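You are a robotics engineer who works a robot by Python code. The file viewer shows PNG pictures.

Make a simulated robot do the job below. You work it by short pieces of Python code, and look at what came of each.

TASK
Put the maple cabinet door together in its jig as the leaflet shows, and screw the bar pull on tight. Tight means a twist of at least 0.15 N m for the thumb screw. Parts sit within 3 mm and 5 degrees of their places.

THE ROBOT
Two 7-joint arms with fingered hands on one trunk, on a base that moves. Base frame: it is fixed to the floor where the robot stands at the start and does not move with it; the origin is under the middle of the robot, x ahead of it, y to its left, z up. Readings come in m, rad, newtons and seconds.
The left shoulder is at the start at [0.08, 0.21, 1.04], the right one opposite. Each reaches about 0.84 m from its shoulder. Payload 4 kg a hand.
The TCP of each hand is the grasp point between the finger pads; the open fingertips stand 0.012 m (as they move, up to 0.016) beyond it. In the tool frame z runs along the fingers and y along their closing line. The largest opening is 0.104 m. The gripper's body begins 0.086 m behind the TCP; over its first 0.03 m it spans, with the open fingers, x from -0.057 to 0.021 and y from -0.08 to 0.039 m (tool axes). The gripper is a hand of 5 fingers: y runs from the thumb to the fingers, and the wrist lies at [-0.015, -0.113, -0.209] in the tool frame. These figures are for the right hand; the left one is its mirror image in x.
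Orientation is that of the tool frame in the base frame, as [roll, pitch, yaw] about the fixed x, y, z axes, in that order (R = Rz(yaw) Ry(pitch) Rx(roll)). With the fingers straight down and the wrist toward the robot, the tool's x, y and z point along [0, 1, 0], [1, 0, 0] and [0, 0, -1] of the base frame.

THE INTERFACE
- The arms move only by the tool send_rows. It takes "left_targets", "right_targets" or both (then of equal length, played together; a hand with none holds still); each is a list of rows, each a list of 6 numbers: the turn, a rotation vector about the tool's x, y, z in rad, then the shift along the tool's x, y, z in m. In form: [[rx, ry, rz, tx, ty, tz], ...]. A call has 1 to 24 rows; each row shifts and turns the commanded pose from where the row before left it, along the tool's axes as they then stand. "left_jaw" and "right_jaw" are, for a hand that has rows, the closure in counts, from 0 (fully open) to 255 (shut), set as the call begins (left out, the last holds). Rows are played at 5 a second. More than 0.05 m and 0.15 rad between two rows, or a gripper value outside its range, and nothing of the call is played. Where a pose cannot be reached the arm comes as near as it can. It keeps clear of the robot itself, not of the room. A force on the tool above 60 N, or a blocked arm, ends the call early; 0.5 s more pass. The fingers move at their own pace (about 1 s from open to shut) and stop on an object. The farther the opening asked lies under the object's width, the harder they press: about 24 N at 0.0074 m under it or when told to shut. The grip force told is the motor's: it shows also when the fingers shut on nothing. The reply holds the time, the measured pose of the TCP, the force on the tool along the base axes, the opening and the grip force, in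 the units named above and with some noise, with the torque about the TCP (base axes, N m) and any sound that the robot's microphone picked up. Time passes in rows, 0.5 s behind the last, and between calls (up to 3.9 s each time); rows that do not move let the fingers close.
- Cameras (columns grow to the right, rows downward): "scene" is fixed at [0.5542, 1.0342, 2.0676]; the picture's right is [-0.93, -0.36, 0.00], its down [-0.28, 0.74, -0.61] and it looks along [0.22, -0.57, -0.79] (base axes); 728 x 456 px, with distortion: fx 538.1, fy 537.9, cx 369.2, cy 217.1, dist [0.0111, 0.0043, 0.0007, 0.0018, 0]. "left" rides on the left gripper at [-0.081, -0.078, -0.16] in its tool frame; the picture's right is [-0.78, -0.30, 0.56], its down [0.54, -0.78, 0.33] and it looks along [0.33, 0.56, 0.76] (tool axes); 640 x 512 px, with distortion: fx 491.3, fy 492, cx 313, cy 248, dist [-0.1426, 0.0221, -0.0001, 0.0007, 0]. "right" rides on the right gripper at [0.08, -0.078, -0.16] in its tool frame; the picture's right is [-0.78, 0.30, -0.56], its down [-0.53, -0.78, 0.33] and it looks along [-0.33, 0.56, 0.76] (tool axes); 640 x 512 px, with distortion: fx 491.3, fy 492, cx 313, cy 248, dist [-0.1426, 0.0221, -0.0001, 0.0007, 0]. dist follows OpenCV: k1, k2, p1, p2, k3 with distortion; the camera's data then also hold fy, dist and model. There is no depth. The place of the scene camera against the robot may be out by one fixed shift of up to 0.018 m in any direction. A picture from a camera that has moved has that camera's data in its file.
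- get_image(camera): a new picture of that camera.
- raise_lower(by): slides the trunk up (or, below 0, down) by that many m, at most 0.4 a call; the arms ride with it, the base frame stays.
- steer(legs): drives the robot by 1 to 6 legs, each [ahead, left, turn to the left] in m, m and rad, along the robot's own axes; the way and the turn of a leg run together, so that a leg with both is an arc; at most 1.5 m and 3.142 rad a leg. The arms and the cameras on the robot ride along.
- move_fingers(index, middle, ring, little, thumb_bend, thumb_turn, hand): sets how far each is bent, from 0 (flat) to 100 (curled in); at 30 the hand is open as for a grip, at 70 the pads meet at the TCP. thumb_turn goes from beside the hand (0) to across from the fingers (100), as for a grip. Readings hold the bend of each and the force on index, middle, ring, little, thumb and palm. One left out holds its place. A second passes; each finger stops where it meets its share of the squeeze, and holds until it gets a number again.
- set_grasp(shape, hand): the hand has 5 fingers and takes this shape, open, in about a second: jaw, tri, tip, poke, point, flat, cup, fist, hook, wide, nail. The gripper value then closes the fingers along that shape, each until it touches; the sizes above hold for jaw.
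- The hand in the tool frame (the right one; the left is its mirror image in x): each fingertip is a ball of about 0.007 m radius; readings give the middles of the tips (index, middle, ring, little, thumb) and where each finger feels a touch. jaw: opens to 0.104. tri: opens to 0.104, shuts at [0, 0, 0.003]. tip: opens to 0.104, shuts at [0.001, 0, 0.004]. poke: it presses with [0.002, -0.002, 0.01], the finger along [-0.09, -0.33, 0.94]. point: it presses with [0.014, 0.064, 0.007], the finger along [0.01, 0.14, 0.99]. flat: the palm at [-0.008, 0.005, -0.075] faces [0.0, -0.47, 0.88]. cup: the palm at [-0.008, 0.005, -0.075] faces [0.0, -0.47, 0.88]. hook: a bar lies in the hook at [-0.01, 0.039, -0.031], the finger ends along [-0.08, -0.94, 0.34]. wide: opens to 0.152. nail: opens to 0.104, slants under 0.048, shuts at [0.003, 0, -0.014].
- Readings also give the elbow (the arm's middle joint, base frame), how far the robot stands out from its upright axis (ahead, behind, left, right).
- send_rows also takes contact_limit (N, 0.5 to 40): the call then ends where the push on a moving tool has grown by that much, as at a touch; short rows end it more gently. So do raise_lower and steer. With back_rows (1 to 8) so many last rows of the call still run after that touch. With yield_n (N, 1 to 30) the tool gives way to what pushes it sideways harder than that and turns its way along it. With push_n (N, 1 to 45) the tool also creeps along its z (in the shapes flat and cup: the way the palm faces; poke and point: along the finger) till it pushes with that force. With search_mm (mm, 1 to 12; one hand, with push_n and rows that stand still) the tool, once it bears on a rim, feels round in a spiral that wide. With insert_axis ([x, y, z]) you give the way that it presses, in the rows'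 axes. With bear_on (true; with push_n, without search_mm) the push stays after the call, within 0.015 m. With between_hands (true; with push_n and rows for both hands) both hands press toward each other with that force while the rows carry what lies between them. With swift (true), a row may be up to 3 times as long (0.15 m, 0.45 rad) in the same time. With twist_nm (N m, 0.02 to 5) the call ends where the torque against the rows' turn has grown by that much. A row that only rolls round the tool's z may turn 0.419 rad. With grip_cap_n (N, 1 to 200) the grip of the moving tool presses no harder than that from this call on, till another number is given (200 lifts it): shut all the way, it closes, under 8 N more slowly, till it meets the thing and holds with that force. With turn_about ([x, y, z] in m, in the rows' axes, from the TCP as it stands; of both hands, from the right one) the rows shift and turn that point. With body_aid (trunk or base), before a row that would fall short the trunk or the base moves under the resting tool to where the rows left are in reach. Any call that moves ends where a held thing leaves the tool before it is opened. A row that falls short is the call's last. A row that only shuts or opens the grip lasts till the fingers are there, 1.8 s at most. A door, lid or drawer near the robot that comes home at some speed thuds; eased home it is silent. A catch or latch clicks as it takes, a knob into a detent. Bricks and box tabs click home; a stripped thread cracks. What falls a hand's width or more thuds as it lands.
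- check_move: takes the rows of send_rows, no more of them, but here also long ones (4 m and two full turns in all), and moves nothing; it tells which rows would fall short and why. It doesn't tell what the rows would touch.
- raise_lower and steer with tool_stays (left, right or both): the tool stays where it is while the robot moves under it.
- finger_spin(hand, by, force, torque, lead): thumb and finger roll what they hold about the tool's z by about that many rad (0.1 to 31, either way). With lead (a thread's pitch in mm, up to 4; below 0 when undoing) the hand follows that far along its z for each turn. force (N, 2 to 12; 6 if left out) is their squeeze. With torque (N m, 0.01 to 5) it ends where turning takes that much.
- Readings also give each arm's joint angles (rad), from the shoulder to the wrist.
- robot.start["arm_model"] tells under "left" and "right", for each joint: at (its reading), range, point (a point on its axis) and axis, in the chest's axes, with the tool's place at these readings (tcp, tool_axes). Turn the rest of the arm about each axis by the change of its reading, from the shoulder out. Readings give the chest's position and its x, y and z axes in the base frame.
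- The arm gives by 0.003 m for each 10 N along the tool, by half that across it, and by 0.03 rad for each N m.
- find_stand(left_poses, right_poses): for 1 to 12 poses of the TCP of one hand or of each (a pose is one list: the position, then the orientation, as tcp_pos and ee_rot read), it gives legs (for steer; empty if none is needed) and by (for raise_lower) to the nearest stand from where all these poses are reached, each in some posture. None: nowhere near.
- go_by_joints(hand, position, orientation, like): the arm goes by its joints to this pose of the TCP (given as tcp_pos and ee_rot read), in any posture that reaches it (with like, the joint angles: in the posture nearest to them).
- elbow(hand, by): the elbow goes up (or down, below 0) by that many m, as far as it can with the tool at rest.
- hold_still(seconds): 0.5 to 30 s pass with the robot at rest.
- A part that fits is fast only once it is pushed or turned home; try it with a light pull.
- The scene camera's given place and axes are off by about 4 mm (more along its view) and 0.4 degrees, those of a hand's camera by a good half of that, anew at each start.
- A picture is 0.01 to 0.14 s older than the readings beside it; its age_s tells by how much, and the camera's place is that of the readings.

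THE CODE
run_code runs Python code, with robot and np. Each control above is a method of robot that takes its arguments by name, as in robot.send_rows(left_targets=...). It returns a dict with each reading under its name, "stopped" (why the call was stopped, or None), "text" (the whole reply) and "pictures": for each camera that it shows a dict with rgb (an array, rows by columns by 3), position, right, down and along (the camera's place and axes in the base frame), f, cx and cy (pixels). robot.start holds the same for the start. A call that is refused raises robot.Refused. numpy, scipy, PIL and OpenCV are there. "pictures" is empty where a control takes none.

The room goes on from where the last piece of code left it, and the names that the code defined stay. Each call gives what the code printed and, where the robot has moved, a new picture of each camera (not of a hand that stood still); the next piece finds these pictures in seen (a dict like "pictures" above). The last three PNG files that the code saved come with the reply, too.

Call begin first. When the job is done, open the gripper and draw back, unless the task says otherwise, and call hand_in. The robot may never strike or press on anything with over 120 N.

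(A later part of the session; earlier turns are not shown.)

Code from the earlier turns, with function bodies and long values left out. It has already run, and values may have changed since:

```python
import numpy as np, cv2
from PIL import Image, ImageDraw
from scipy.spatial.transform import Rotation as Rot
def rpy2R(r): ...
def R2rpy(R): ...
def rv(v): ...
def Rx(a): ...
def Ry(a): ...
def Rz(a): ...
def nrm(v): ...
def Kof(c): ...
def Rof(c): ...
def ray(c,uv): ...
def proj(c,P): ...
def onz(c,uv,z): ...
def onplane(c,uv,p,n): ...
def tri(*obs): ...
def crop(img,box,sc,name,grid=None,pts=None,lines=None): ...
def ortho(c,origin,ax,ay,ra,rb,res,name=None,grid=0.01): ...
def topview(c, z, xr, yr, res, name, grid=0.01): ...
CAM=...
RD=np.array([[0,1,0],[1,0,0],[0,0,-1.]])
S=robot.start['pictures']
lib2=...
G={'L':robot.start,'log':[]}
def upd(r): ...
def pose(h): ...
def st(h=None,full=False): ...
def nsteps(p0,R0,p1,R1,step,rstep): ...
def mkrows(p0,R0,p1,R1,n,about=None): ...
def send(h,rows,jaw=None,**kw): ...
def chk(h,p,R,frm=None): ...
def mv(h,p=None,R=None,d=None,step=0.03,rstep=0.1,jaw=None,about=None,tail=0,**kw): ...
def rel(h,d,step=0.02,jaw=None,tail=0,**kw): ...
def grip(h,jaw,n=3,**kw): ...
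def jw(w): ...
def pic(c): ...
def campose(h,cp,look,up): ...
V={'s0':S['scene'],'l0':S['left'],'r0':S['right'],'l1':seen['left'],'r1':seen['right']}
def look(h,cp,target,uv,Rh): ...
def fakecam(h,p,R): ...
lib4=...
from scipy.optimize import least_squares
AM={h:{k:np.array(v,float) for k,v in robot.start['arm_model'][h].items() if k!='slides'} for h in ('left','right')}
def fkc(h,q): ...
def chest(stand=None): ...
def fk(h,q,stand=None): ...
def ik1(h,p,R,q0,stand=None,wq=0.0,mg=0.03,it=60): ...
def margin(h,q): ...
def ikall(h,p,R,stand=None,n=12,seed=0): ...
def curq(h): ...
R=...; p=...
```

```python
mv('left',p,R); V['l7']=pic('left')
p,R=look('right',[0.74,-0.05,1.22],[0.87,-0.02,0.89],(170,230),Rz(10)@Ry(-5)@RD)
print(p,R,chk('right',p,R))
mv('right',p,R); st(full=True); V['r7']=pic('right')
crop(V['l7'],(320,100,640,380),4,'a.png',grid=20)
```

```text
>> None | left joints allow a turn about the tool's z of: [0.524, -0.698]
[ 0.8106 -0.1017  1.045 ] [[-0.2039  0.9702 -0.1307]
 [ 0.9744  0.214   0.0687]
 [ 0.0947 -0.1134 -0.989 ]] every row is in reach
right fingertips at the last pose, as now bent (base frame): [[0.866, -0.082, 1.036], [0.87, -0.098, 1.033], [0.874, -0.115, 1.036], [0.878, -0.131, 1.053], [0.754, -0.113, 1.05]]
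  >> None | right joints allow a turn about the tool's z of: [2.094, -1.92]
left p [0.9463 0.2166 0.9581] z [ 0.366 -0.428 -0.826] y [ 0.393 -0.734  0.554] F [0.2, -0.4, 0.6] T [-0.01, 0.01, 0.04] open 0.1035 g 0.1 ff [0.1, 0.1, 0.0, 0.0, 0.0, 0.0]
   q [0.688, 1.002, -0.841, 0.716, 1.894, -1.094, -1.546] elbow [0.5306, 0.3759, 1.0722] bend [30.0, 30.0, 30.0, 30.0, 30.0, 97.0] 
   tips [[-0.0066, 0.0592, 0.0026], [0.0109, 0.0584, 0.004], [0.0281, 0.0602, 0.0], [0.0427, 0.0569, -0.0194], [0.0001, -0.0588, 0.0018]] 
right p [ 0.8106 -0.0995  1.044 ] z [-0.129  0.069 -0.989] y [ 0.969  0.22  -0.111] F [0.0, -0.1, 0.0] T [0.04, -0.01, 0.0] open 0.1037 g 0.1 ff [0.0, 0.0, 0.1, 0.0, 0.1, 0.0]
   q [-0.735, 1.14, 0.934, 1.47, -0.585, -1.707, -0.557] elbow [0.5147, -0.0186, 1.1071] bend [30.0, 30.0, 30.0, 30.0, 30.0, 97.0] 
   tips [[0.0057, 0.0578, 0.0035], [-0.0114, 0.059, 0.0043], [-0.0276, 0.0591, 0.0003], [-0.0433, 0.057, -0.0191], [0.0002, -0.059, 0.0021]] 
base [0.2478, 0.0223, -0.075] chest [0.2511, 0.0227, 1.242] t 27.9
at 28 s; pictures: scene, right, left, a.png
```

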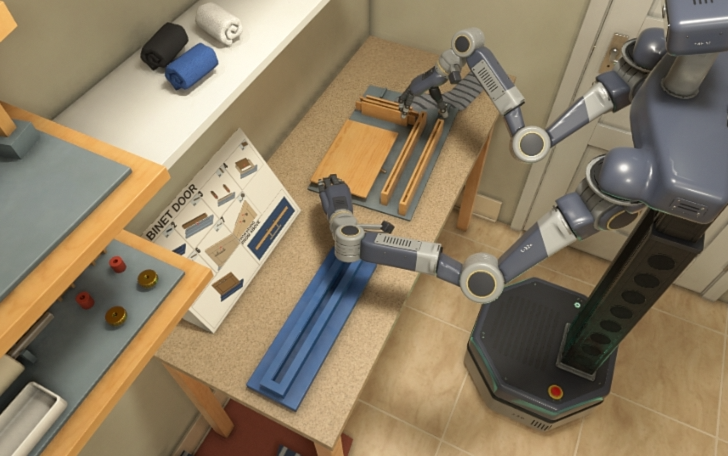

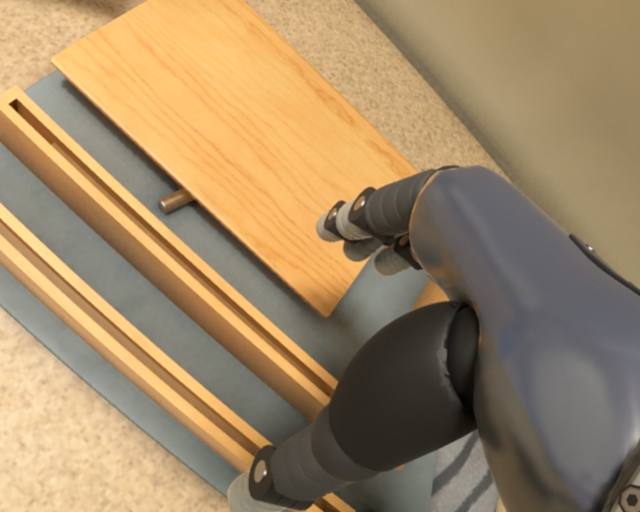

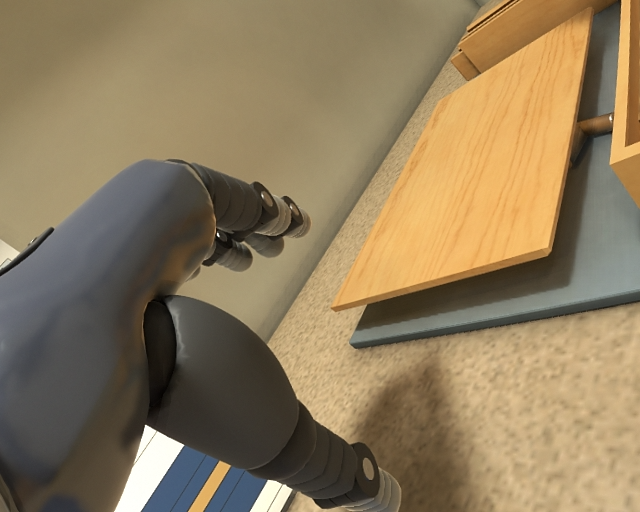

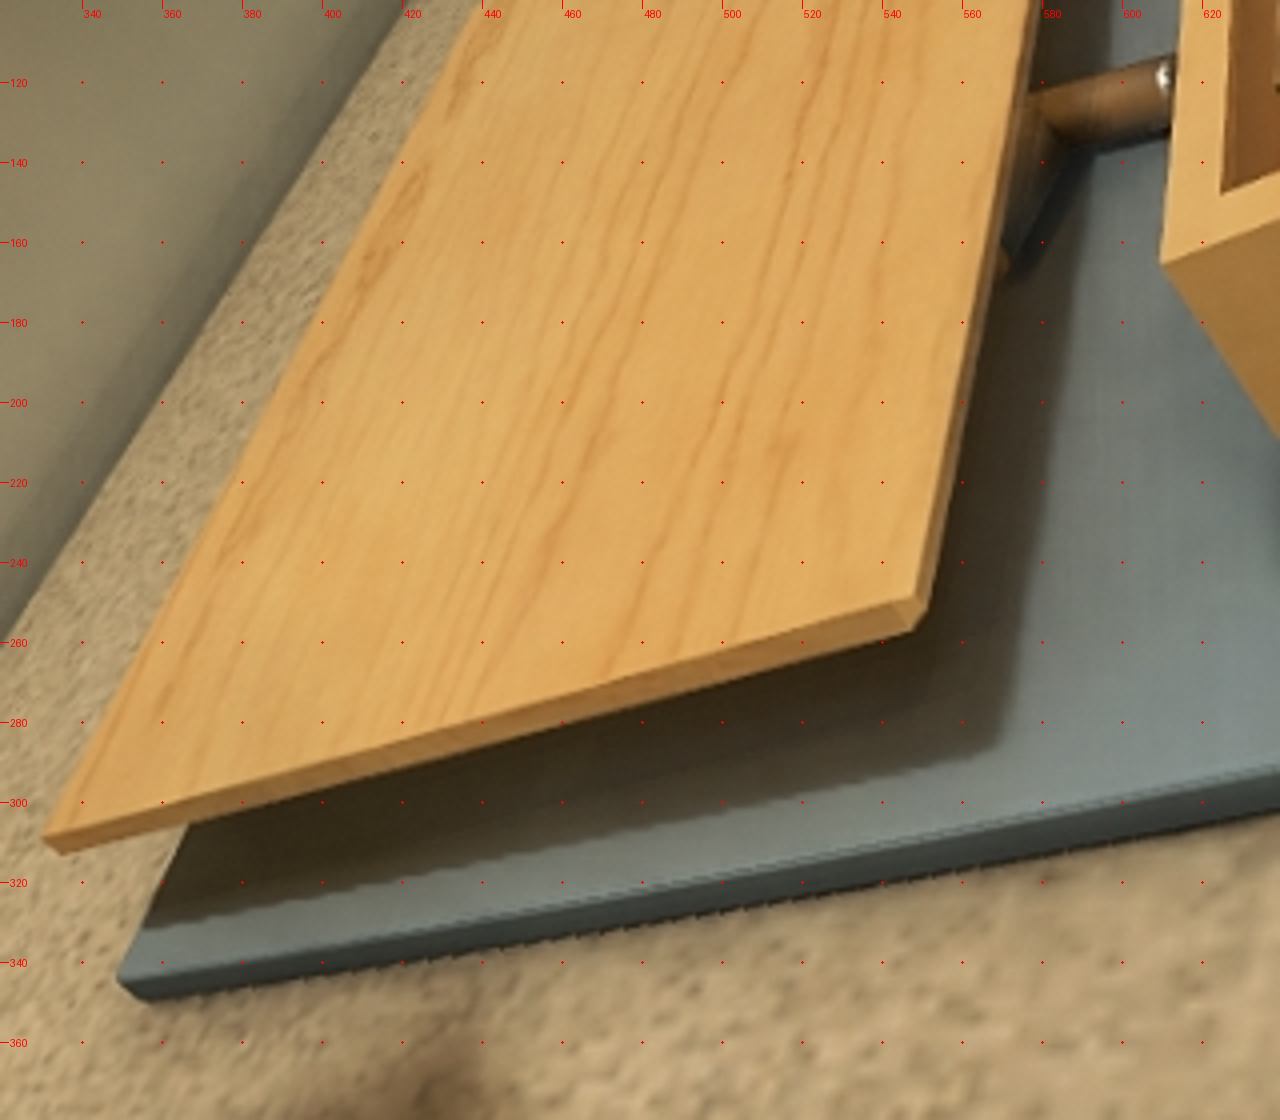

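```python
r=robot.get_image(camera='left'); print(r.keys()); print(r['text'][:600])
P=[];Cc=[]
for i in range(6):
    r=robot.get_image(camera='left'); c=r['pictures']['left']; print(c['position'],c['along'],r.get('left_tcp_pos'),r.get('left_ee_rot'),r.get('time'))
for i in range(5):
    r=robot.hold_still(seconds=0.5); print(r['left_tcp_pos'],r['left_ee_rot'],r['right_tcp_pos'],r['right_ee_rot'],r['left_ft_force'],r['chest position'],r['time'])
_=upd(r)
```

```text
dict_keys(['stopped', 'text', 'taken', 'pictures'])
taken
[0.7883 0.3001 1.0389] [ 0.7784 -0.5573 -0.2891] None None None
[0.7883 0.3001 1.0389] [ 0.7784 -0.5573 -0.2891] None None None
[0.7883 0.3001 1.0389] [ 0.7784 -0.5573 -0.2891] None None None
[0.7883 0.3001 1.0389] [ 0.7784 -0.5573 -0.2891] None None None
[0.7883 0.3001 1.0389] [ 0.7784 -0.5573 -0.2891] None None None
[0.7883 0.3001 1.0389] [ 0.7784 -0.5573 -0.2891] None None None
[0.9465, 0.2165, 0.9581] [2.551, -0.101, 0.559] [0.8105, -0.1024, 1.0441] [-3.028, -0.097, 1.782] [-0.5, -0.2, 0.6] [0.2513, 0.0224, 1.242] 28.4
[0.9465, 0.2163, 0.958] [2.551, -0.101, 0.559] [0.8106, -0.1026, 1.044] [-3.028, -0.097, 1.782] [-0.5, 0.5, 0.7] [0.2514, 0.0222, 1.242] 28.9
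[0.9466, 0.2163, 0.958] [2.551, -0.101, 0.559] [0.8106, -0.1026, 1.044] [-3.028, -0.097, 1.782] [-0.3, 1.1, 0.1] [0.2514, 0.0222, 1.242] 29.4
[0.9466, 0.2163, 0.958] [2.551, -0.101, 0.559] [0.8106, -0.1026, 1.044] [-3.028, -0.097, 1.782] [-0.9, -1.1, -1.1] [0.2514, 0.0222, 1.242] 29.9
[0.9466, 0.2163, 0.958] [2.551, -0.101, 0.559] [0.8106, -0.1026, 1.044] [-3.028, -0.097, 1.782] [0.0, -0.6, 0.0] [0.2514, 0.0222, 1.242] 30.4
at 30 s; pictures: scene
```

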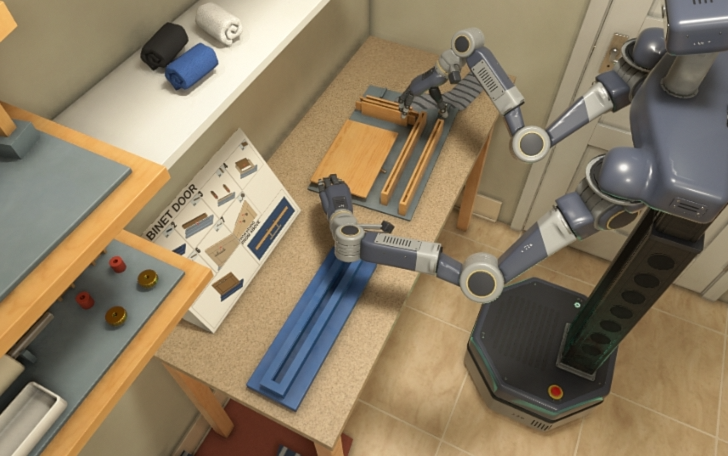

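```python
lib5=r'''
def settle(t=0.6): return upd(robot.hold_still(seconds=t))
def go(h,p=None,R=None,d=None,**kw):
    r=mv(h,p,R,d,**kw); 
    if not r['stopped']: settle()
    return r
def shot(h,name=None):
    c=dict(pic(h)); c['h']=h
    if h!='scene': c['tcp']=pose(h)
    if name: V[name]=c
    return c
'''
open('lib5.py','w').write(lib5); exec(lib5)
lib2=lib2.replace("""'stands out','chest '))""","""'stands out','chest ','left joints allow','right joints allow'))""").replace("if e>0.003 or er>0.03","if e>0.006 or er>0.03").replace("G={'L':robot.start,'log':[]}","")
exec(lib2)
CV={}
CV['L0']=shot('left'); CV['R0']=shot('right')
go('left',d=[-0.08,0.05,0.12])
views=[([0.74,0.10,1.24],[0.90,0.10,0.87],(470,230),Rz(-10)@RD),
       ([0.80,0.25,1.22],[0.90,0.20,0.86],(470,230),Rz(-45)@RD),
       ([0.76,0.12,1.18],[0.92,0.30,0.86],(470,230),Rz(25)@RD),
       ([0.66,0.32,1.14],[0.92,0.32,0.86],(470,230),Rz(-20)@Ry(-25)@RD),
       ([0.84,0.38,1.24],[0.90,0.42,0.86],(470,230),Rz(-10)@Ry(10)@RD),
       ([0.78,0.56,1.22],[0.91,0.64,0.86],(470,230),Rz(-10)@RD)]
go('right',[0.78,-0.25,1.10],RD)
for i,(cp,t,uv,Rh) in enumerate(views):
    p,R=look('left',cp,t,uv,Rh); tx=chk('left',p,R)
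    print(i,p,tx[:100])
    if tx.startswith('every') and p[2]>1.0:
        go('left',p,R); CV['L%d'%(i+1)]=shot('left')
st(full=True)
def sheet(cs,name,cols=3):
    ims=[c['rgb'] for c in cs]
    while len(ims)%cols: ims.append(np.zeros_like(ims[0]))
    Image.fromarray(np.vstack([np.hstack(ims[i:i+cols]) for i in range(0,len(ims),cols)])).save(name)
sheet([CV[k] for k in CV if k[0]=='L' and k!='L0'],'a.png')
```

```text
0 [0.8181 0.1684 1.0756] every row is in reach
left fingertips at the last pose, as now bent (base frame): [[0.875, 0.153, 1.
1 [0.8916 0.279  1.051 ] every row is in reach
left fingertips at the last pose, as now bent (base frame): [[0.929, 0.235, 1.
2 [0.7938 0.2572 1.0465] every row is in reach
left fingertips at the last pose, as now bent (base frame): [[0.846, 0.281, 1.
3 [0.7922 0.3878 1.0146] every row is in reach
left fingertips at the last pose, as now bent (base frame): [[0.846, 0.368, 1.
4 [0.8736 0.4669 1.0694] every row is in reach
left fingertips at the last pose, as now bent (base frame): [[0.926, 0.455, 1.
5 [0.8409 0.6643 1.0676] every row is in reach
left fingertips at the last pose, as now bent (base frame): [[0.895, 0.656, 1.
left p [0.84   0.6621 1.0683] z [-0.15   0.188 -0.971] y [ 0.985 -0.053 -0.162] F [0.7, -0.2, -0.5] T [0.0, 0.03, 0.01] open 0.1035 g 0.0 ff [0.0, 0.0, 0.0, 0.1, 0.0, 0.0]
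   q [0.984, 1.649, -1.4, 0.244, 1.641, -1.22, -0.822] elbow [0.5107, 0.4725, 1.2583] bend [30.0, 30.0, 30.0, 30.0, 30.0, 97.0] 
   tips [[-0.0066, 0.0592, 0.0026], [0.0109, 0.0584, 0.004], [0.0281, 0.0602, 0.0], [0.0427, 0.0569, -0.0194], [0.0001, -0.0588, 0.0018]] 
right p [ 0.7803 -0.248   1.1024] z [ 0.001 -0.005 -1.   ] y [1.    0.001 0.001] F [0.9, 0.1, -0.8] T [0.05, -0.03, -0.01] open 0.1037 g 0.1 ff [0.1, 0.0, 0.0, 0.0, 0.0, 0.0]
   q [-0.525, 1.206, 0.899, 1.703, -0.661, -1.81, -0.745] elbow [0.5502, -0.0593, 1.1174] bend [30.0, 30.0, 30.0, 30.0, 30.0, 97.0] 
   tips [[0.0057, 0.0578, 0.0035], [-0.0114, 0.059, 0.0043], [-0.0276, 0.0591, 0.0003], [-0.0433, 0.057, -0.0191], [0.0002, -0.059, 0.0021]] 
base [0.2478, 0.0223, -0.075] chest [0.2502, 0.0229, 1.2367] t 52.4
at 52 s; pictures: scene, right, left, a.png
```

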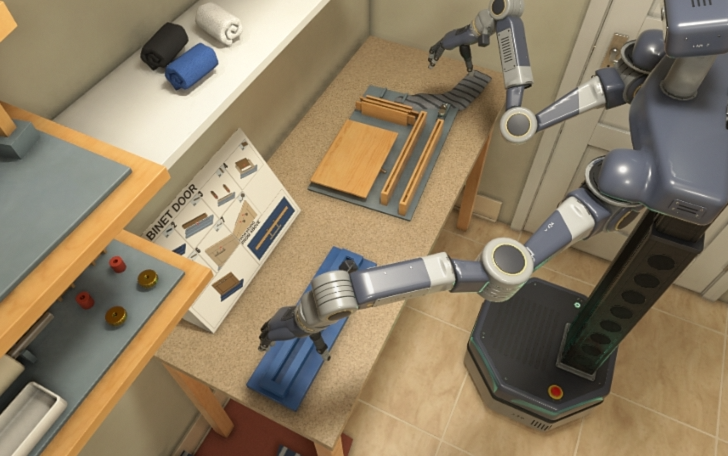

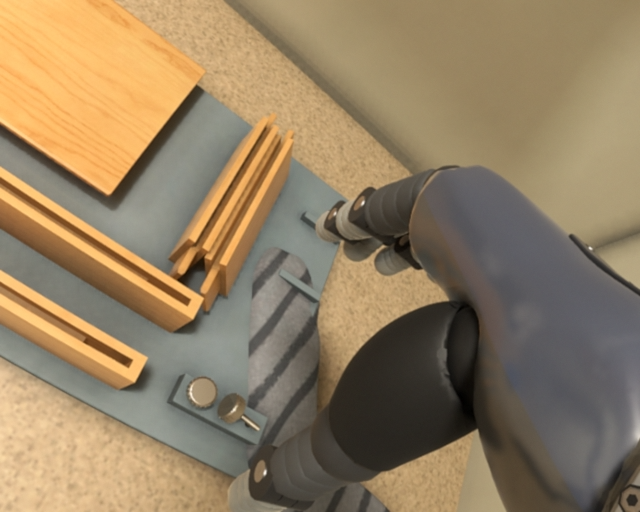

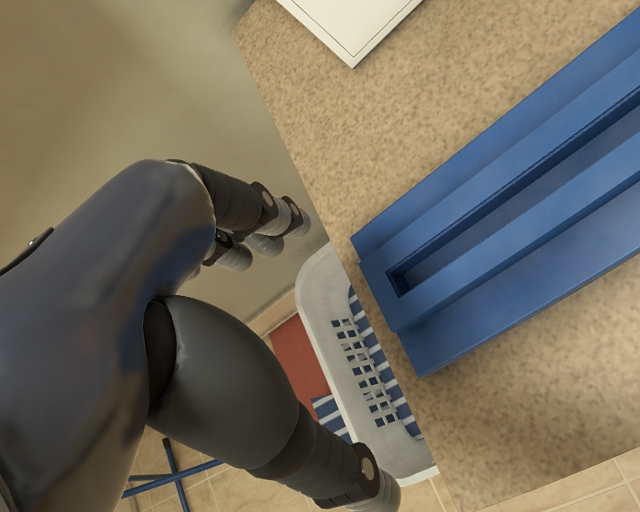

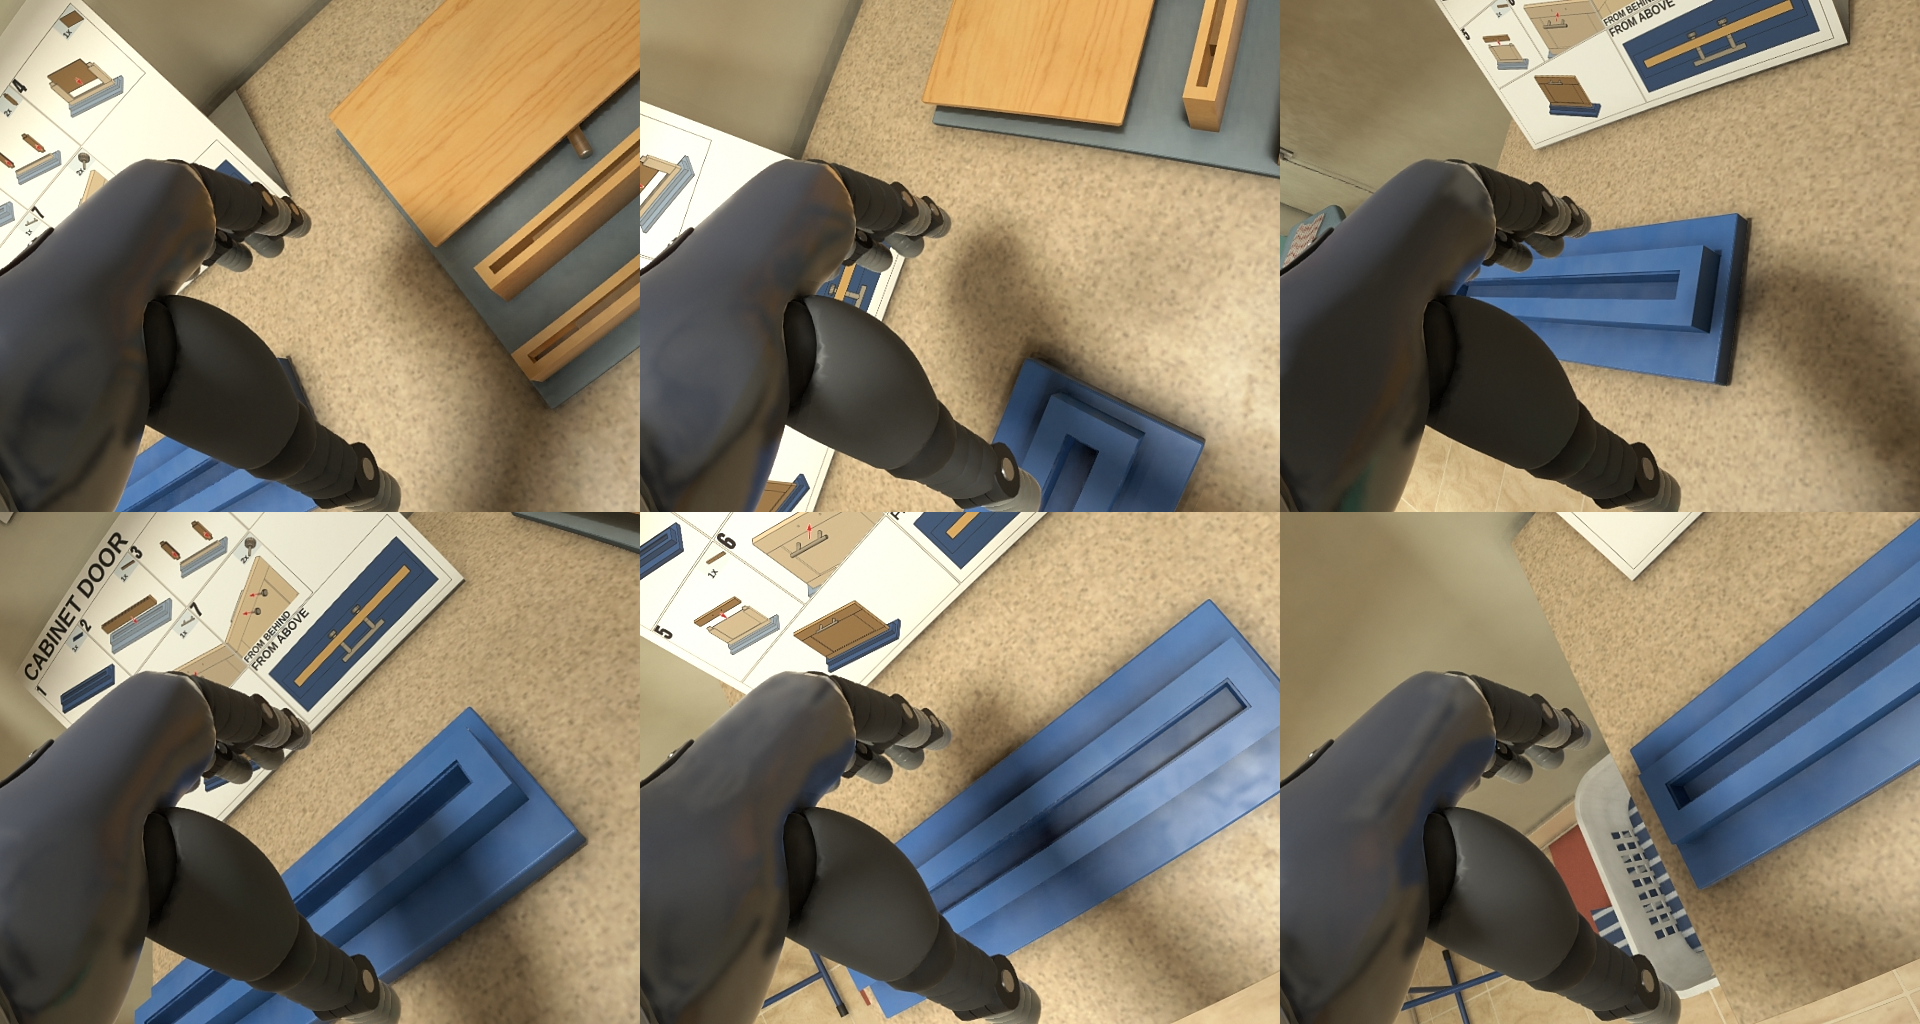

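```python
go('left',[0.72,0.48,1.15],RD)
p,R=look('left',[0.56,0.45,1.33],[1.0,0.75,1.35],(470,200),Rz(20)@Ry(-50)@RD); print(p,chk('left',p,R)[:60])
go('left',p,R); shot('left','ls1')
views=[([0.76,0.05,1.22],[0.92,0.12,0.87],(170,230),Rz(25)@RD),
       ([0.78,-0.02,1.24],[0.92,0.16,0.86],(170,230),Rz(55)@RD),
       ([0.76,0.16,1.22],[0.92,0.14,0.86],(170,230),Rz(-10)@RD),
       ([0.66,-0.02,1.14],[0.92,0.02,0.86],(170,230),Rz(10)@Ry(-25)@RD),
       ([0.84,-0.05,1.26],[0.90,-0.08,0.86],(170,230),Rz(10)@Ry(10)@RD),
       ([0.78,-0.30,1.20],[0.90,-0.22,0.86],(170,230),Rz(45)@RD),
       ([0.70,-0.18,1.12],[0.88,-0.26,0.87],(170,230),Rz(-10)@Ry(-10)@RD)]
CV['R1']=shot('right')
for i,(cp,t,uv,Rh) in enumerate(views):
    p,R=look('right',cp,t,uv,Rh); tx=chk('right',p,R)
    print(i,p,tx[:100])
    if tx.startswith('every') and p[2]>0.97:
        go('right',p,R); CV['R%d'%(i+2)]=shot('right')
st(full=True)
sheet([CV[k] for k in CV if k[0]=='R' and k not in('R0','R1')],'a.png')
```

```text
[0.6662 0.6128 1.3252] every row is in reach
left fingertips at the last pose, as n
0 [0.8557 0.0188 1.0522] every row is in reach
right fingertips at the last pose, as now bent (base frame): [[0.905, 0.05, 1.
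1 [0.8879 0.0094 1.0794] every row is in reach
right fingertips at the last pose, as now bent (base frame): [[0.915, 0.061, 1
2 [0.8153 0.0862 1.0474] every row is in reach
right fingertips at the last pose, as now bent (base frame): [[0.872, 0.086, 1
3 [ 0.7884 -0.0679  1.0003] every row is in reach
right fingertips at the last pose, as now bent (base frame): [[0.842, -0.047, 
  mv right off by [-0.0027  0.0054 -0.0019] 0.003
4 [ 0.868  -0.1308  1.084 ] every row is in reach
right fingertips at the last pose, as now bent (base frame): [[0.921, -0.12, 1
5 [ 0.8792 -0.3149  1.0319] every row is in reach
right fingertips at the last pose, as now bent (base frame): [[0.915, -0.273, 
6 [ 0.7793 -0.2889  0.9781] every row is in reach
right fingertips at the last pose, as now bent (base frame): [[0.836, -0.296, 
left p [0.6678 0.611  1.3243] z [ 0.736  0.482 -0.475] y [0.412 0.238 0.88 ] F [-1.5, 0.3, -1.1] T [0.0, -0.02, -0.02] open 0.1035 g 0.1 ff [0.0, 0.0, 0.1, 0.0, 0.0, 0.0]
   q [1.63, 0.946, -0.45, 1.948, 0.745, -0.958, 0.051] elbow [0.3342, 0.4586, 1.0531] bend [30.0, 30.0, 30.0, 30.0, 30.0, 97.0] 
   tips [[-0.0066, 0.0592, 0.0026], [0.0109, 0.0584, 0.004], [0.0281, 0.0602, 0.0], [0.0427, 0.0569, -0.0194], [0.0001, -0.0588, 0.0018]] 
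right p [ 0.7782 -0.2912  0.9788] z [ 0.139 -0.091 -0.986] y [ 0.966 -0.206  0.155] F [0.3, -0.3, -0.2] T [0.01, -0.01, -0.01] open 0.1037 g 0.1 ff [0.0, 0.0, 0.0, 0.0, 0.0, 0.0]
   q [-0.719, 0.84, 1.227, 1.813, -0.431, -1.307, -0.651] elbow [0.475, -0.0453, 1.0333] bend [30.0, 30.0, 30.0, 30.0, 30.0, 97.0] 
   tips [[0.0057, 0.0578, 0.0035], [-0.0114, 0.059, 0.0043], [-0.0276, 0.0591, 0.0003], [-0.0433, 0.057, -0.0191], [0.0002, -0.059, 0.0021]] 
base [0.2478, 0.0223, -0.075] chest [0.2504, 0.0225, 1.2414] t 78.1
at 78 s; pictures: scene, right, left, a.png
```

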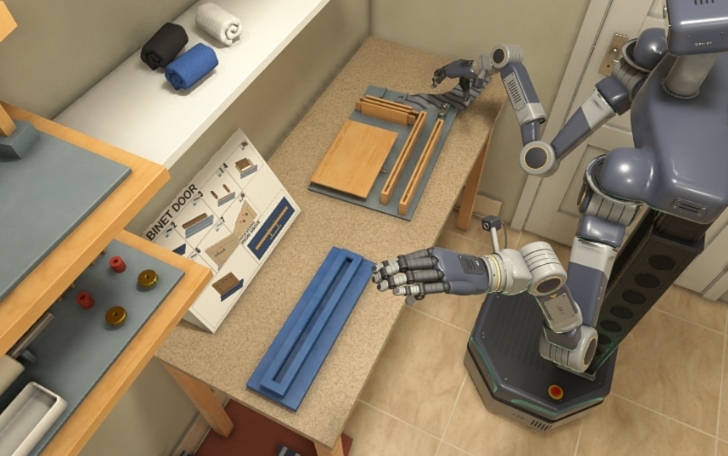

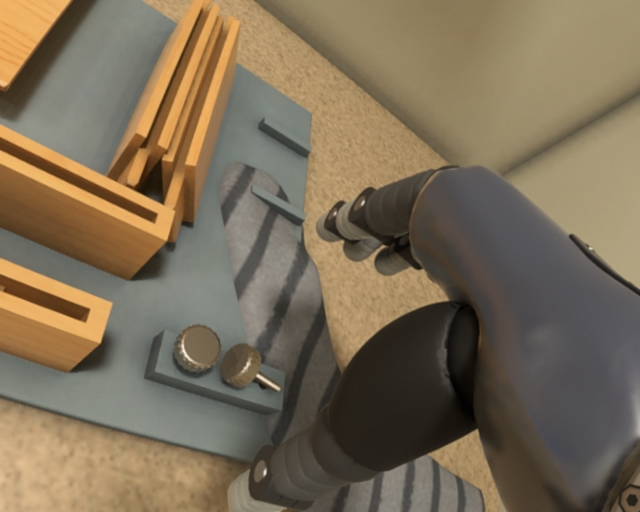

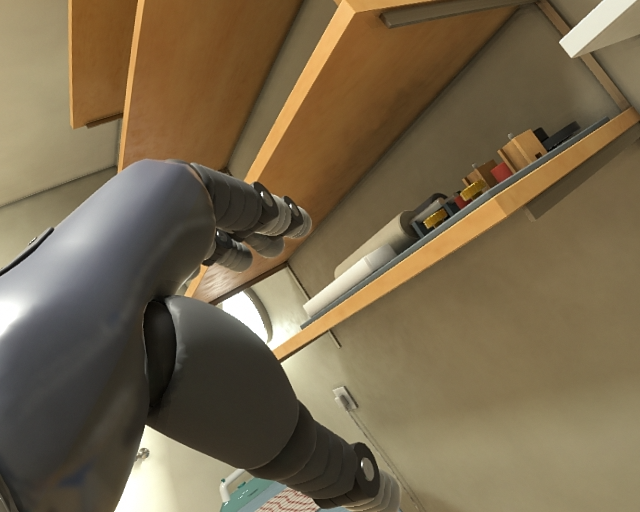

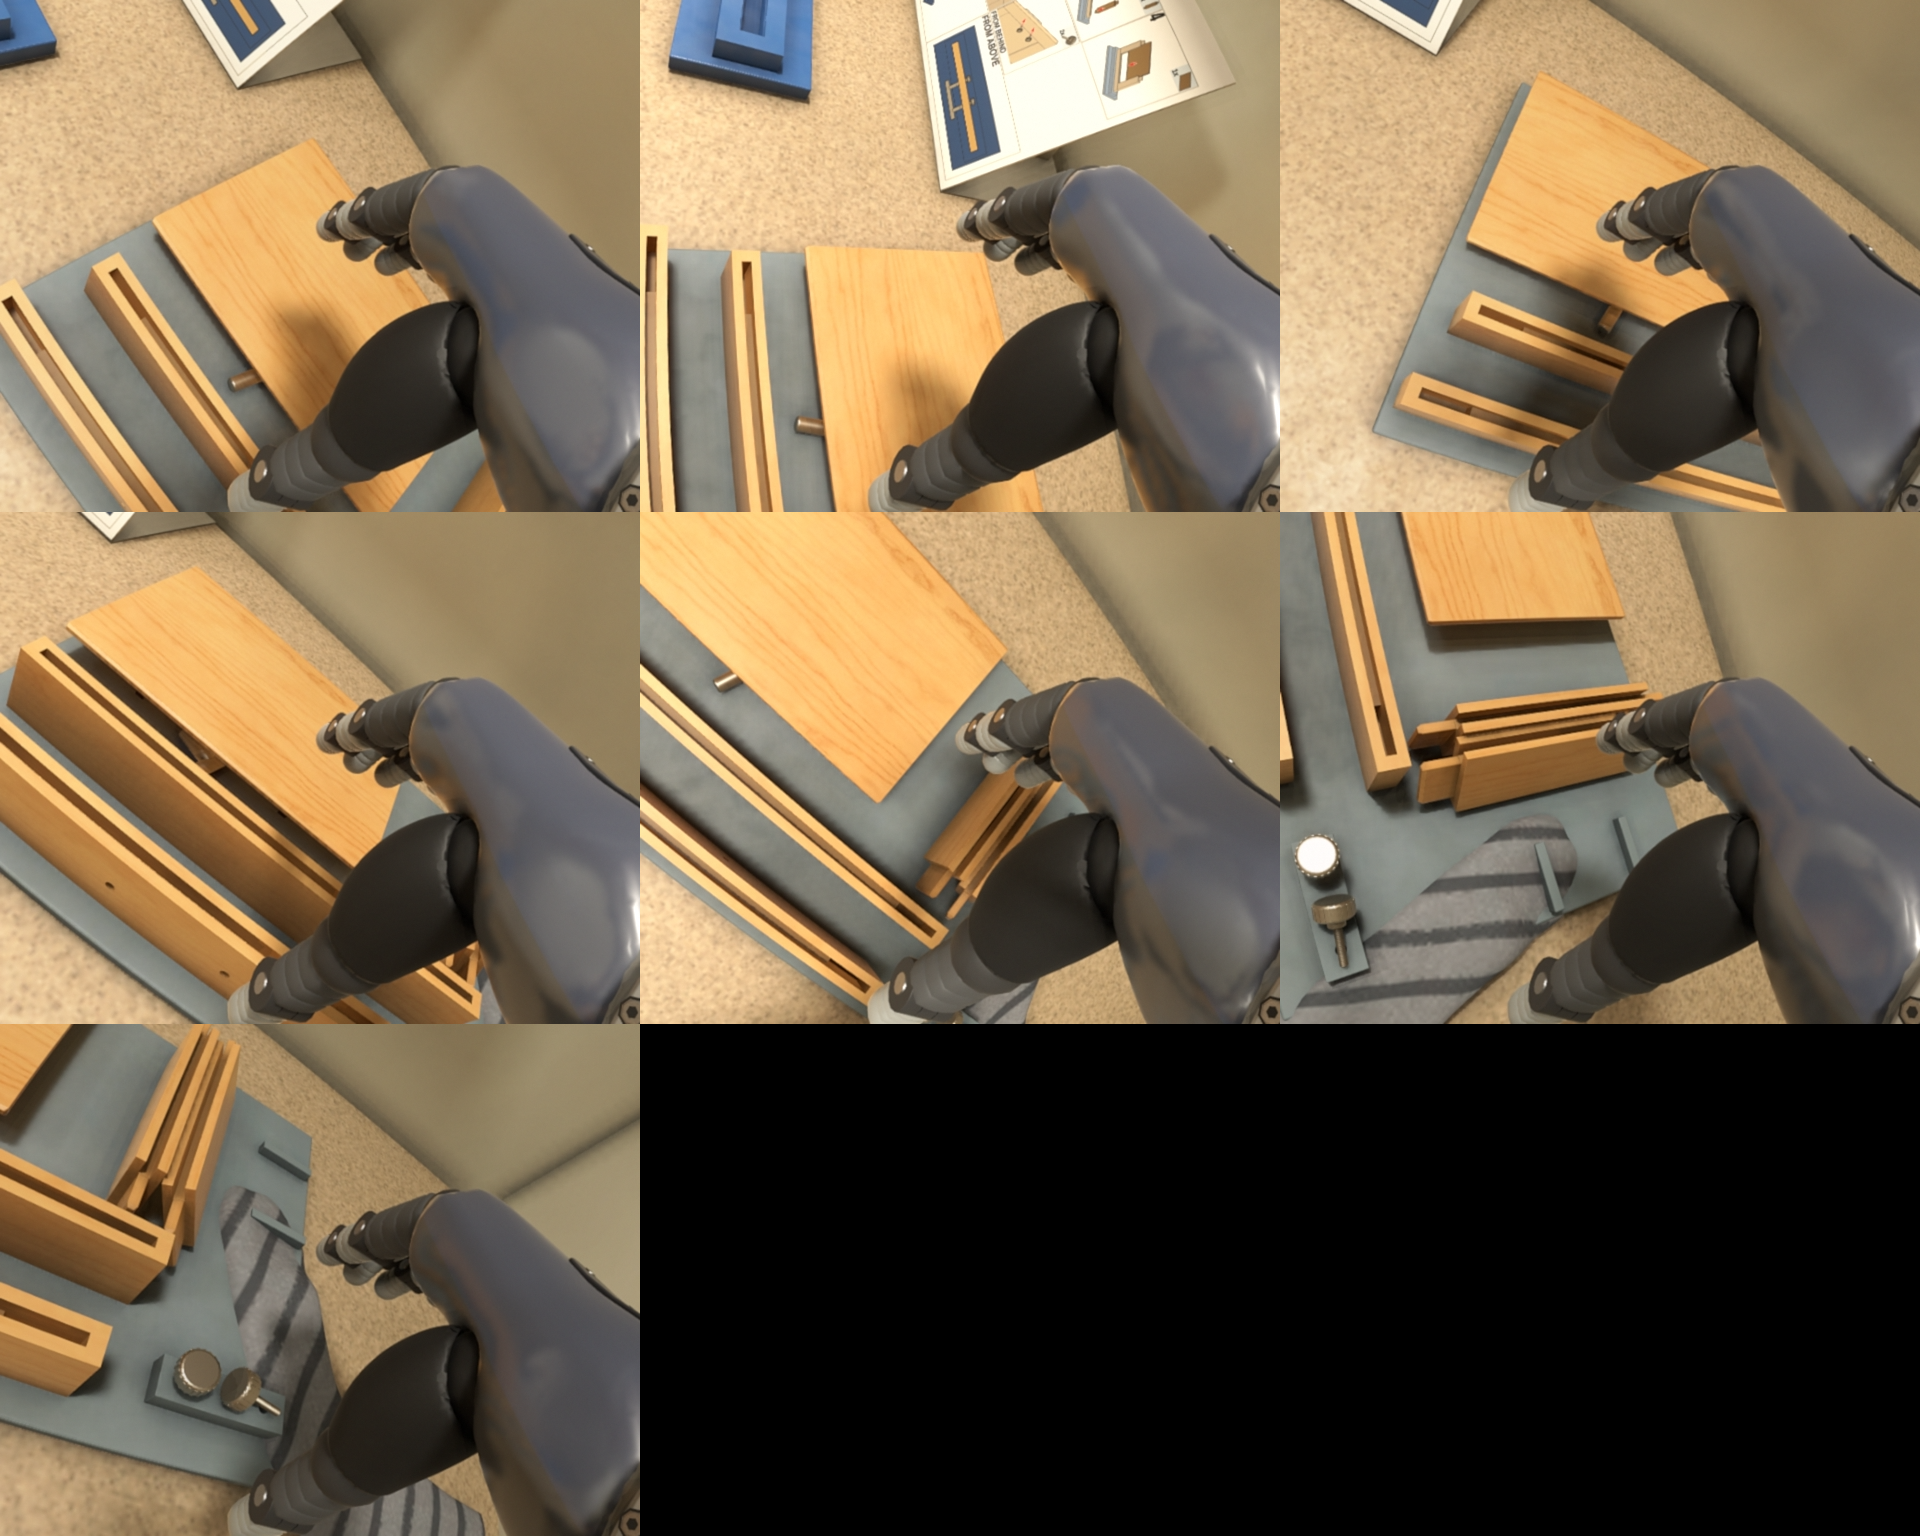

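```python
print('lower shelf corner',tri((S['scene'],(212,272)),(V['ls1'],(497,197))))
print('upper shelf corner',tri((S['scene'],(168,171)),(V['ls1'],(343,0))))
print('white shelf corner',[onz(V['ls1'],(560,42),z) for z in (1.42,)])
# hand masks
mR=np.zeros((512,640),np.uint8); cv2.fillPoly(mR,[np.array([(305,200),(360,175),(440,155),(500,160),(640,270),(640,512),(215,512),(220,470),(310,400),(340,330),(400,295),(370,285),(305,245)])],1)
mL=np.zeros((512,640),np.uint8); cv2.fillPoly(mL,[np.array([(322,200),(260,170),(190,150),(130,152),(0,240),(0,512),(412,512),(405,470),(320,395),(290,330),(220,295),(260,282),(322,245)])],1)
HM={'left':mL,'right':mR}
def rect(c,o,ax,ay,ra,rb,res):
    im=ortho(c,o,ax,ay,ra,rb,res); c2=dict(c); c2['rgb']=np.dstack([(1-HM.get(c['h'],np.zeros(c['rgb'].shape[:2],np.uint8)))*255]*3).astype(np.uint8)
    m=ortho(c2,o,ax,ay,ra,rb,res)[:,:,0]>250
    g=cv2.cvtColor(im,cv2.COLOR_RGB2GRAY).astype(np.float32); g=cv2.GaussianBlur(g,(0,0),1.0)-cv2.GaussianBlur(g,(0,0),5)
    return g,m
def matches(CVs,o,ax,ay,ra,rb,res,okfun,tag,W=20,Sr=12,thr=0.65,stepp=30):
    o=np.array(o,float);ax=np.array(ax,float);ay=np.array(ay,float)
    RC={k:rect(c,o,ax,ay,ra,rb,res) for k,c in CVs.items()}; ks=list(RC); out=[]
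    H,Wd=RC[ks[0]][0].shape
    P=lambda x,y:o+(ra[0]+x*res)*ax+(rb[1]-y*res)*ay
    for y in range(W+Sr,H-W-Sr,stepp):
        for x in range(W+Sr,Wd-W-Sr,stepp):
            if not okfun(P(x,y)): continue
            vis=[k for k in ks if RC[k][1][y-W-Sr:y+W+Sr+1,x-W-Sr:x+W+Sr+1].all()]
            if len(vis)<2: continue
            vis.sort(key=lambda k:np.linalg.norm(CVs[k]['position']-P(x,y)))
            k0=vis[0]; T=RC[k0][0][y-W:y+W+1,x-W:x+W+1]; obs=[(k0,proj(CVs[k0],P(x,y))[0])]
            if tag=='table' and np.abs(T).max()>30: continue
            for k in vis[1:]:
                M=cv2.matchTemplate(RC[k][0][y-W-Sr:y+W+Sr+1,x-W-Sr:x+W+Sr+1],T,cv2.TM_CCOEFF_NORMED)
                j,i=np.unravel_index(M.argmax(),M.shape)
                if M[j,i]<thr or not(0<j<2*Sr and 0<i<2*Sr): continue
                dx=0.5*(M[j,i-1]-M[j,i+1])/(M[j,i-1]-2*M[j,i]+M[j,i+1]);dy=0.5*(M[j-1,i]-M[j+1,i])/(M[j-1,i]-2*M[j,i]+M[j+1,i])
                obs.append((k,proj(CVs[k],P(x+i-Sr+dx,y+j-Sr+dy))[0]))
            if len(obs)>1: out.append((tag,obs))
    return out
sc=dict(pic('scene')); sc['h']='scene'
def oktable(P):
    x,y=P[:2]
    if x<0.70+0.08*y or x>1.2: return False
    if 0.745<x and x<1.13 and -0.42<y<0.16: return False
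    if 0.79<x<1.0 and 0.27<y<0.75: return False
    if x>1.05 and y>0.17: return False
    return y<0.72
MT=matches(CV,[0,0,0.848],[0,-1,0],[1,0,0],(-0.75,0.55),(0.65,1.25),0.0007,oktable,'table')
print(len(MT),sum(len(m[1]) for m in MT))
o=np.array([1.11,0.62,0.855]); ax=nrm(np.array([1.075,0.21,0.855])-o); ay=nrm(np.array([1.229,0.197,1.116])-np.array([1.075,0.21,0.855]))
ML=matches(CV,o,ax,ay,(-0.01,0.42),(-0.01,0.32),0.0007,lambda P:True,'leaf',thr=0.85)
print(len(ML),sum(len(m[1]) for m in ML))
from collections import Counter
print(Counter(k for m in MT+ML for k,_ in m[1]))
```

```text
lower shelf corner (array([0.9551, 0.6925, 1.3321]), array([0.006, 0.006]))
upper shelf corner (array([0.9512, 0.6944, 1.5731]), array([0.0046, 0.0046]))
white shelf corner [array([1.0494, 0.5929, 1.42  ])]
<string>:68: RuntimeWarning: overflow encountered in cast
149 589
104 223
Counter({'R3': 150, 'L3': 113, 'L4': 90, 'L1': 87, 'R4': 75, 'R2': 72, 'L2': 72, 'L5': 51, 'R1': 27, 'R6': 23, 'L0': 18, 'R5': 15, 'R0': 10, 'R8': 9})
at 78 s; pictures: none, as the robot has not moved
```

```python
ALL=MT+ML
# normalized rays in camera frame
def nray(c,uv):
    p=cv2.undistortPointsIter(np.array([[uv]],float),Kof(c),np.array(c['dist'],float),None,None,(3,50,1e-9))[0,0]; return nrm([p[0],p[1],1])
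keys=list(CV); idx=[];ki=[];dd=[];tb=[]
for n,(tag,obs) in enumerate(ALL):
    tb.append(tag=='table')
    for k,uv in obs: idx.append(n);ki.append(keys.index(k));dd.append(nray(CV[k],uv))
idx=np.array(idx);ki=np.array(ki);dd=np.array(dd);tb=np.array(tb)
Rc0=np.array([Rof(CV[k]) for k in keys]);pc0=np.array([CV[k]['position'] for k in keys]);isR=np.array([CV[k]['h']=='right' for k in keys])
def res_(x,ret=False):
    dR=[rv(x[0:3]),rv(x[6:9])];dt=[x[3:6],x[9:12]]
    Rc=np.array([Rc0[i]@dR[int(isR[i])] for i in range(len(keys))]);pc=np.array([pc0[i]+Rc0[i]@dt[int(isR[i])] for i in range(len(keys))])
    D=np.einsum('nij,nj->ni',Rc[ki],dd);O=pc[ki]
    M=np.eye(3)-D[:,:,None]*D[:,None,:]
    A=np.zeros((len(ALL),3,3));b=np.zeros((len(ALL),3));np.add.at(A,idx,M);np.add.at(b,idx,np.einsum('nij,nj->ni',M,O))
    A[tb,2,2]+=100;b[tb,2]+=100*x[12]
    P=np.linalg.solve(A,b[:,:,None])[:,:,0]
    e=np.einsum('nij,nj->ni',M,P[idx]-O)
    if ret: return e,P
    return np.r_[e.ravel()/0.0002,x[0:3]/0.004,x[3:6]/0.002,x[6:9]/0.004,x[9:12]/0.002]
x0=np.zeros(13);x0[12]=0.848
e,P=res_(x0,True);print('before',np.median(np.linalg.norm(e,axis=1)))
sol=least_squares(res_,x0,loss='soft_l1',x_scale=0.001);xc=sol.x
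e,P=res_(xc,True);print('after',np.median(np.linalg.norm(e,axis=1)),np.percentile(np.linalg.norm(e,axis=1),90)); print(xc)
print('sd',np.sqrt(np.diag(np.linalg.inv(sol.jac.T@sol.jac))))
for i,k in enumerate(keys):
    if (ki==i).any(): print(k,(ki==i).sum(),e[ki==i].mean(0)*1000,np.median(np.linalg.norm(e[ki==i],axis=1))*1000)
for k in keys:
    p,R=CV[k]['tcp']; print(k,R.T@(CV[k]['position']-p),Rot.from_matrix((R.T@Rof(CV[k])).T@CAM[CV[k]['h']][1]).as_rotvec())
```

```text
before 0.0016491343790771245
after 0.0003827469097792773 0.00114407179679407
[-0.0058 -0.0015 -0.0007 -0.0004 -0.0022  0.001   0.0078 -0.0013 -0.0023 -0.0001 -0.0005  0.0003  0.8597]
sd [0.0003 0.0005 0.0003 0.0002 0.0001 0.0001 0.0004 0.0005 0.0003 0.0002 0.0002 0.0001 0.0001]
L0 18 [ 0.5752 -0.0694  0.6782] 0.8012841655072409
R0 10 [0.2298 0.1226 0.2691] 0.39317677978625865
L1 87 [ 0.0049 -0.6339 -0.1578] 0.8542752807979125
L2 72 [0.4425 0.5777 0.0947] 0.7316541396088698
L3 113 [-0.0468  0.096   0.0487] 0.23638365836413117
L4 90 [-0.1015 -0.0668 -0.1736] 0.17765677898118043
L5 51 [ 0.0838 -0.1863  0.0623] 0.21022459291417497
R1 27 [0.0444 0.2242 0.0394] 0.2557055355138439
R2 72 [0.3098 0.2655 0.3082] 0.5661016988149461
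R3 150 [-0.0025  0.1186  0.0977] 0.24118665937822972
R4 75 [-0.7501  0.0347 -0.4728] 0.8693458542614656
R5 15 [ 0.0406 -1.3534 -0.9792] 1.678604516395806
R6 23 [-0.0481 -0.2694  0.0268] 0.3006012685024943
R8 9 [-0.1296 -0.0913 -0.1804] 0.23070940681884014
L0 [-0.0811 -0.0785 -0.1604] [ 0.0001 -0.0029 -0.0025]
R0 [ 0.0824 -0.0781 -0.1592] [ 0.0032 -0.0032  0.0039]
L1 [-0.0793 -0.0774 -0.1596] [-0.0009 -0.0017 -0.0005]
L2 [-0.0827 -0.078  -0.1594] [-0.0015 -0.0032 -0.0002]
L3 [-0.0802 -0.0791 -0.1612] [-0.0017 -0.0007 -0.0031]
L4 [-0.0804 -0.0794 -0.1582] [-0.0015  0.0014 -0.0012]
L5 [-0.0804 -0.0778 -0.158 ] [-0.0006 -0.001   0.0011]
L6 [-0.08   -0.0785 -0.16  ] [-0.0012 -0.0009  0.0005]
R1 [ 0.0814 -0.0797 -0.1585] [ 0.0017 -0.0037  0.0007]
R2 [ 0.0801 -0.0782 -0.1597] [0.0025 0.0003 0.0027]
R3 [ 0.081  -0.0785 -0.1576] [ 0.0015 -0.0027  0.0028]
R4 [ 0.0819 -0.0789 -0.1584] [ 0.0005 -0.0029  0.0013]
R5 [ 0.0816 -0.0763 -0.1601] [ 0.0028 -0.0009  0.0045]
R6 [ 0.0809 -0.0781 -0.1596] [ 0.0007 -0.0014  0.0023]
R7 [ 0.0808 -0.0778 -0.1611] [-0.0009 -0.0006  0.0021]
R8 [ 0.0802 -0.0782 -0.1598] [-0.0009  0.0001  0.0017]
at 78 s; pictures: none, as the robot has not moved
```

```python
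def recam(c):
    if c.get('tcp') is None: return c
    p,R=c['tcp']; M=R@CAM[c['h']][1]; c.update(position=p+R@CAM[c['h']][0],right=M[:,0],down=M[:,1],along=M[:,2]); return c
def calib(ALL,prior=(0.006,0.003)):
    global idx,ki,dd,tb,Rc0,pc0,isR,keys
    keys=list(CV); idx=[];ki=[];dd=[];tb=[]
    for n,(tag,obs) in enumerate(ALL):
        tb.append(tag=='table')
        for k,uv in obs: idx.append(n);ki.append(keys.index(k));dd.append(nray(CV[k],uv))
    idx=np.array(idx);ki=np.array(ki);dd=np.array(dd);tb=np.array(tb)
    Rc0=np.array([Rof(CV[k]) for k in keys]);pc0=np.array([CV[k]['position'] for k in keys]);isR=np.array([CV[k]['h']=='right' for k in keys])
    x0=np.zeros(13);x0[12]=0.858
    e,P=res_(x0,True);print('before',np.median(np.linalg.norm(e,axis=1)))
    sol=least_squares(res_,x0,loss='soft_l1',x_scale=0.001);xc=sol.x
    e,P=res_(xc,True);print('after',np.median(np.linalg.norm(e,axis=1)),np.percentile(np.linalg.norm(e,axis=1),90)); print(xc)
    for i,k in enumerate(keys):
        if (ki==i).any(): print(k,(ki==i).sum(),(e[ki==i].mean(0)*1000).round(2),round(np.median(np.linalg.norm(e[ki==i],axis=1))*1000,2))
    for h,s in (('left',0),('right',6)):
        t,M=CAM[h]; CAM[h]=(t+M@xc[s+3:s+6],M@rv(xc[s:s+3]))
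    for k in CV: recam(CV[k])
    return xc,P
for k in CV: recam(CV[k])
xc,P=calib(ALL)
Pl=P[~tb]; o_=Pl.mean(0); n_=np.linalg.svd(Pl-o_)[2][2]; print(o_,n_)
o2=o-n_*np.dot(o-o_,n_); ax2=nrm(ax-n_*np.dot(ax,n_)); ay2=nrm(np.cross(n_,ax2)); ay2*=np.sign(ay2[2])
MT=matches(CV,[0,0,xc[12]],[0,-1,0],[1,0,0],(-0.75,0.55),(0.65,1.25),0.0007,oktable,'table',Sr=6,stepp=24)
ML=matches(CV,o2,ax2,ay2,(-0.01,0.42),(-0.01,0.32),0.0007,lambda P:True,'leaf',thr=0.85,Sr=6)
ALL=MT+ML; print(len(MT),len(ML))
xc,P=calib(ALL); print(CAM)
```

```text
before 0.001055456013423015
after 0.00043281706700001377 0.0011550454261569528
[-0.0003  0.0007  0.0076  0.0003 -0.0043  0.001  -0.0065 -0.0007 -0.0006  0.0007 -0.0028 -0.      0.8602]
L0 18 [0.25 0.15 0.1 ] 0.33
R0 10 [0.3  0.42 0.37] 0.79
L1 87 [-0.07  0.3   0.01] 0.38
L2 72 [-0.36 -0.85 -0.09] 1.09
L3 113 [ 0.03 -0.06  0.1 ] 0.38
L4 90 [ 0.09  0.62 -0.19] 1.15
L5 51 [ 0.13 -0.14  0.01] 0.4
R1 27 [-0.3  -0.12 -0.21] 0.47
R2 72 [ 0.37 -0.23  0.15] 0.5
R3 150 [-0.12  0.01 -0.07] 0.25
R4 75 [-0.07  0.21  0.01] 0.32
R5 15 [ 0.42 -0.81 -0.01] 0.91
R6 23 [ 0.06 -0.15 -0.06] 0.35
R8 9 [0.4  0.4  0.47] 0.73
[1.1384 0.3676 0.9616] [-0.8716  0.1031  0.4792]
301 100
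before 0.0006068497024546054
after 0.0004966468657902842 0.0011253965382727216
[ 0.0009 -0.0007 -0.0006  0.0004  0.0007  0.0001 -0.0005  0.0027 -0.0011 -0.0011 -0.0002 -0.0005  0.8595]
L0 80 [0.07 0.01 0.08] 0.49
R0 46 [0.16 0.56 0.2 ] 0.62
L1 145 [-0.05  0.36  0.02] 0.37
L2 122 [-0.36 -0.84 -0.09] 0.99
L3 164 [ 0.09 -0.19  0.05] 0.37
L4 147 [ 0.08  0.93 -0.19] 1.11
L5 65 [ 0.3  -0.22  0.11] 0.51
R1 62 [-0.3  -0.1  -0.25] 0.45
R2 117 [ 0.33 -0.22  0.11] 0.45
R3 199 [-0.31 -0.04 -0.24] 0.45
R4 173 [-0.05  0.22 -0.03] 0.28
R5 79 [ 0.32 -0.87  0.1 ] 0.95
R6 49 [-0.11 -0.16 -0.15] 0.43
R7 44 [0.38 0.26 0.61] 0.73
R8 31 [0.19 0.05 0.35] 0.67
{'right': (array([ 0.0835, -0.0754, -0.1616]), array([[-0.7761, -0.5324, -0.3379],
       [ 0.2951, -0.7802,  0.5515],
       [-0.5573,  0.3283,  0.7627]])), 'left': (array([-0.0816, -0.0755, -0.1589]), array([[-0.7724,  0.5395,  0.3352],
       [-0.3003, -0.7752,  0.5557],
       [ 0.5597,  0.3285,  0.7608]]))}
at 78 s; pictures: none, as the robot has not moved
```

```python
ZT=0.8597
def shot(h,name=None):
    c=dict(pic(h)); c['h']=h
    if h!='scene':
        c['tcp']=pose(h); c['raw']=(c['position'].copy(),Rof(c)); recam(c)
    if name: V[name]=c
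    return c
crop(CV['L5'],(500,70,640,260),6,'a.png',grid=10)
crop(CV['L4'],(420,180,600,360),6,'b.png',grid=10)
crop(CV['L3'],(360,195,490,395),6,'c.png',grid=10)
```

```text
at 78 s; pictures: a.png, b.png, c.png
```

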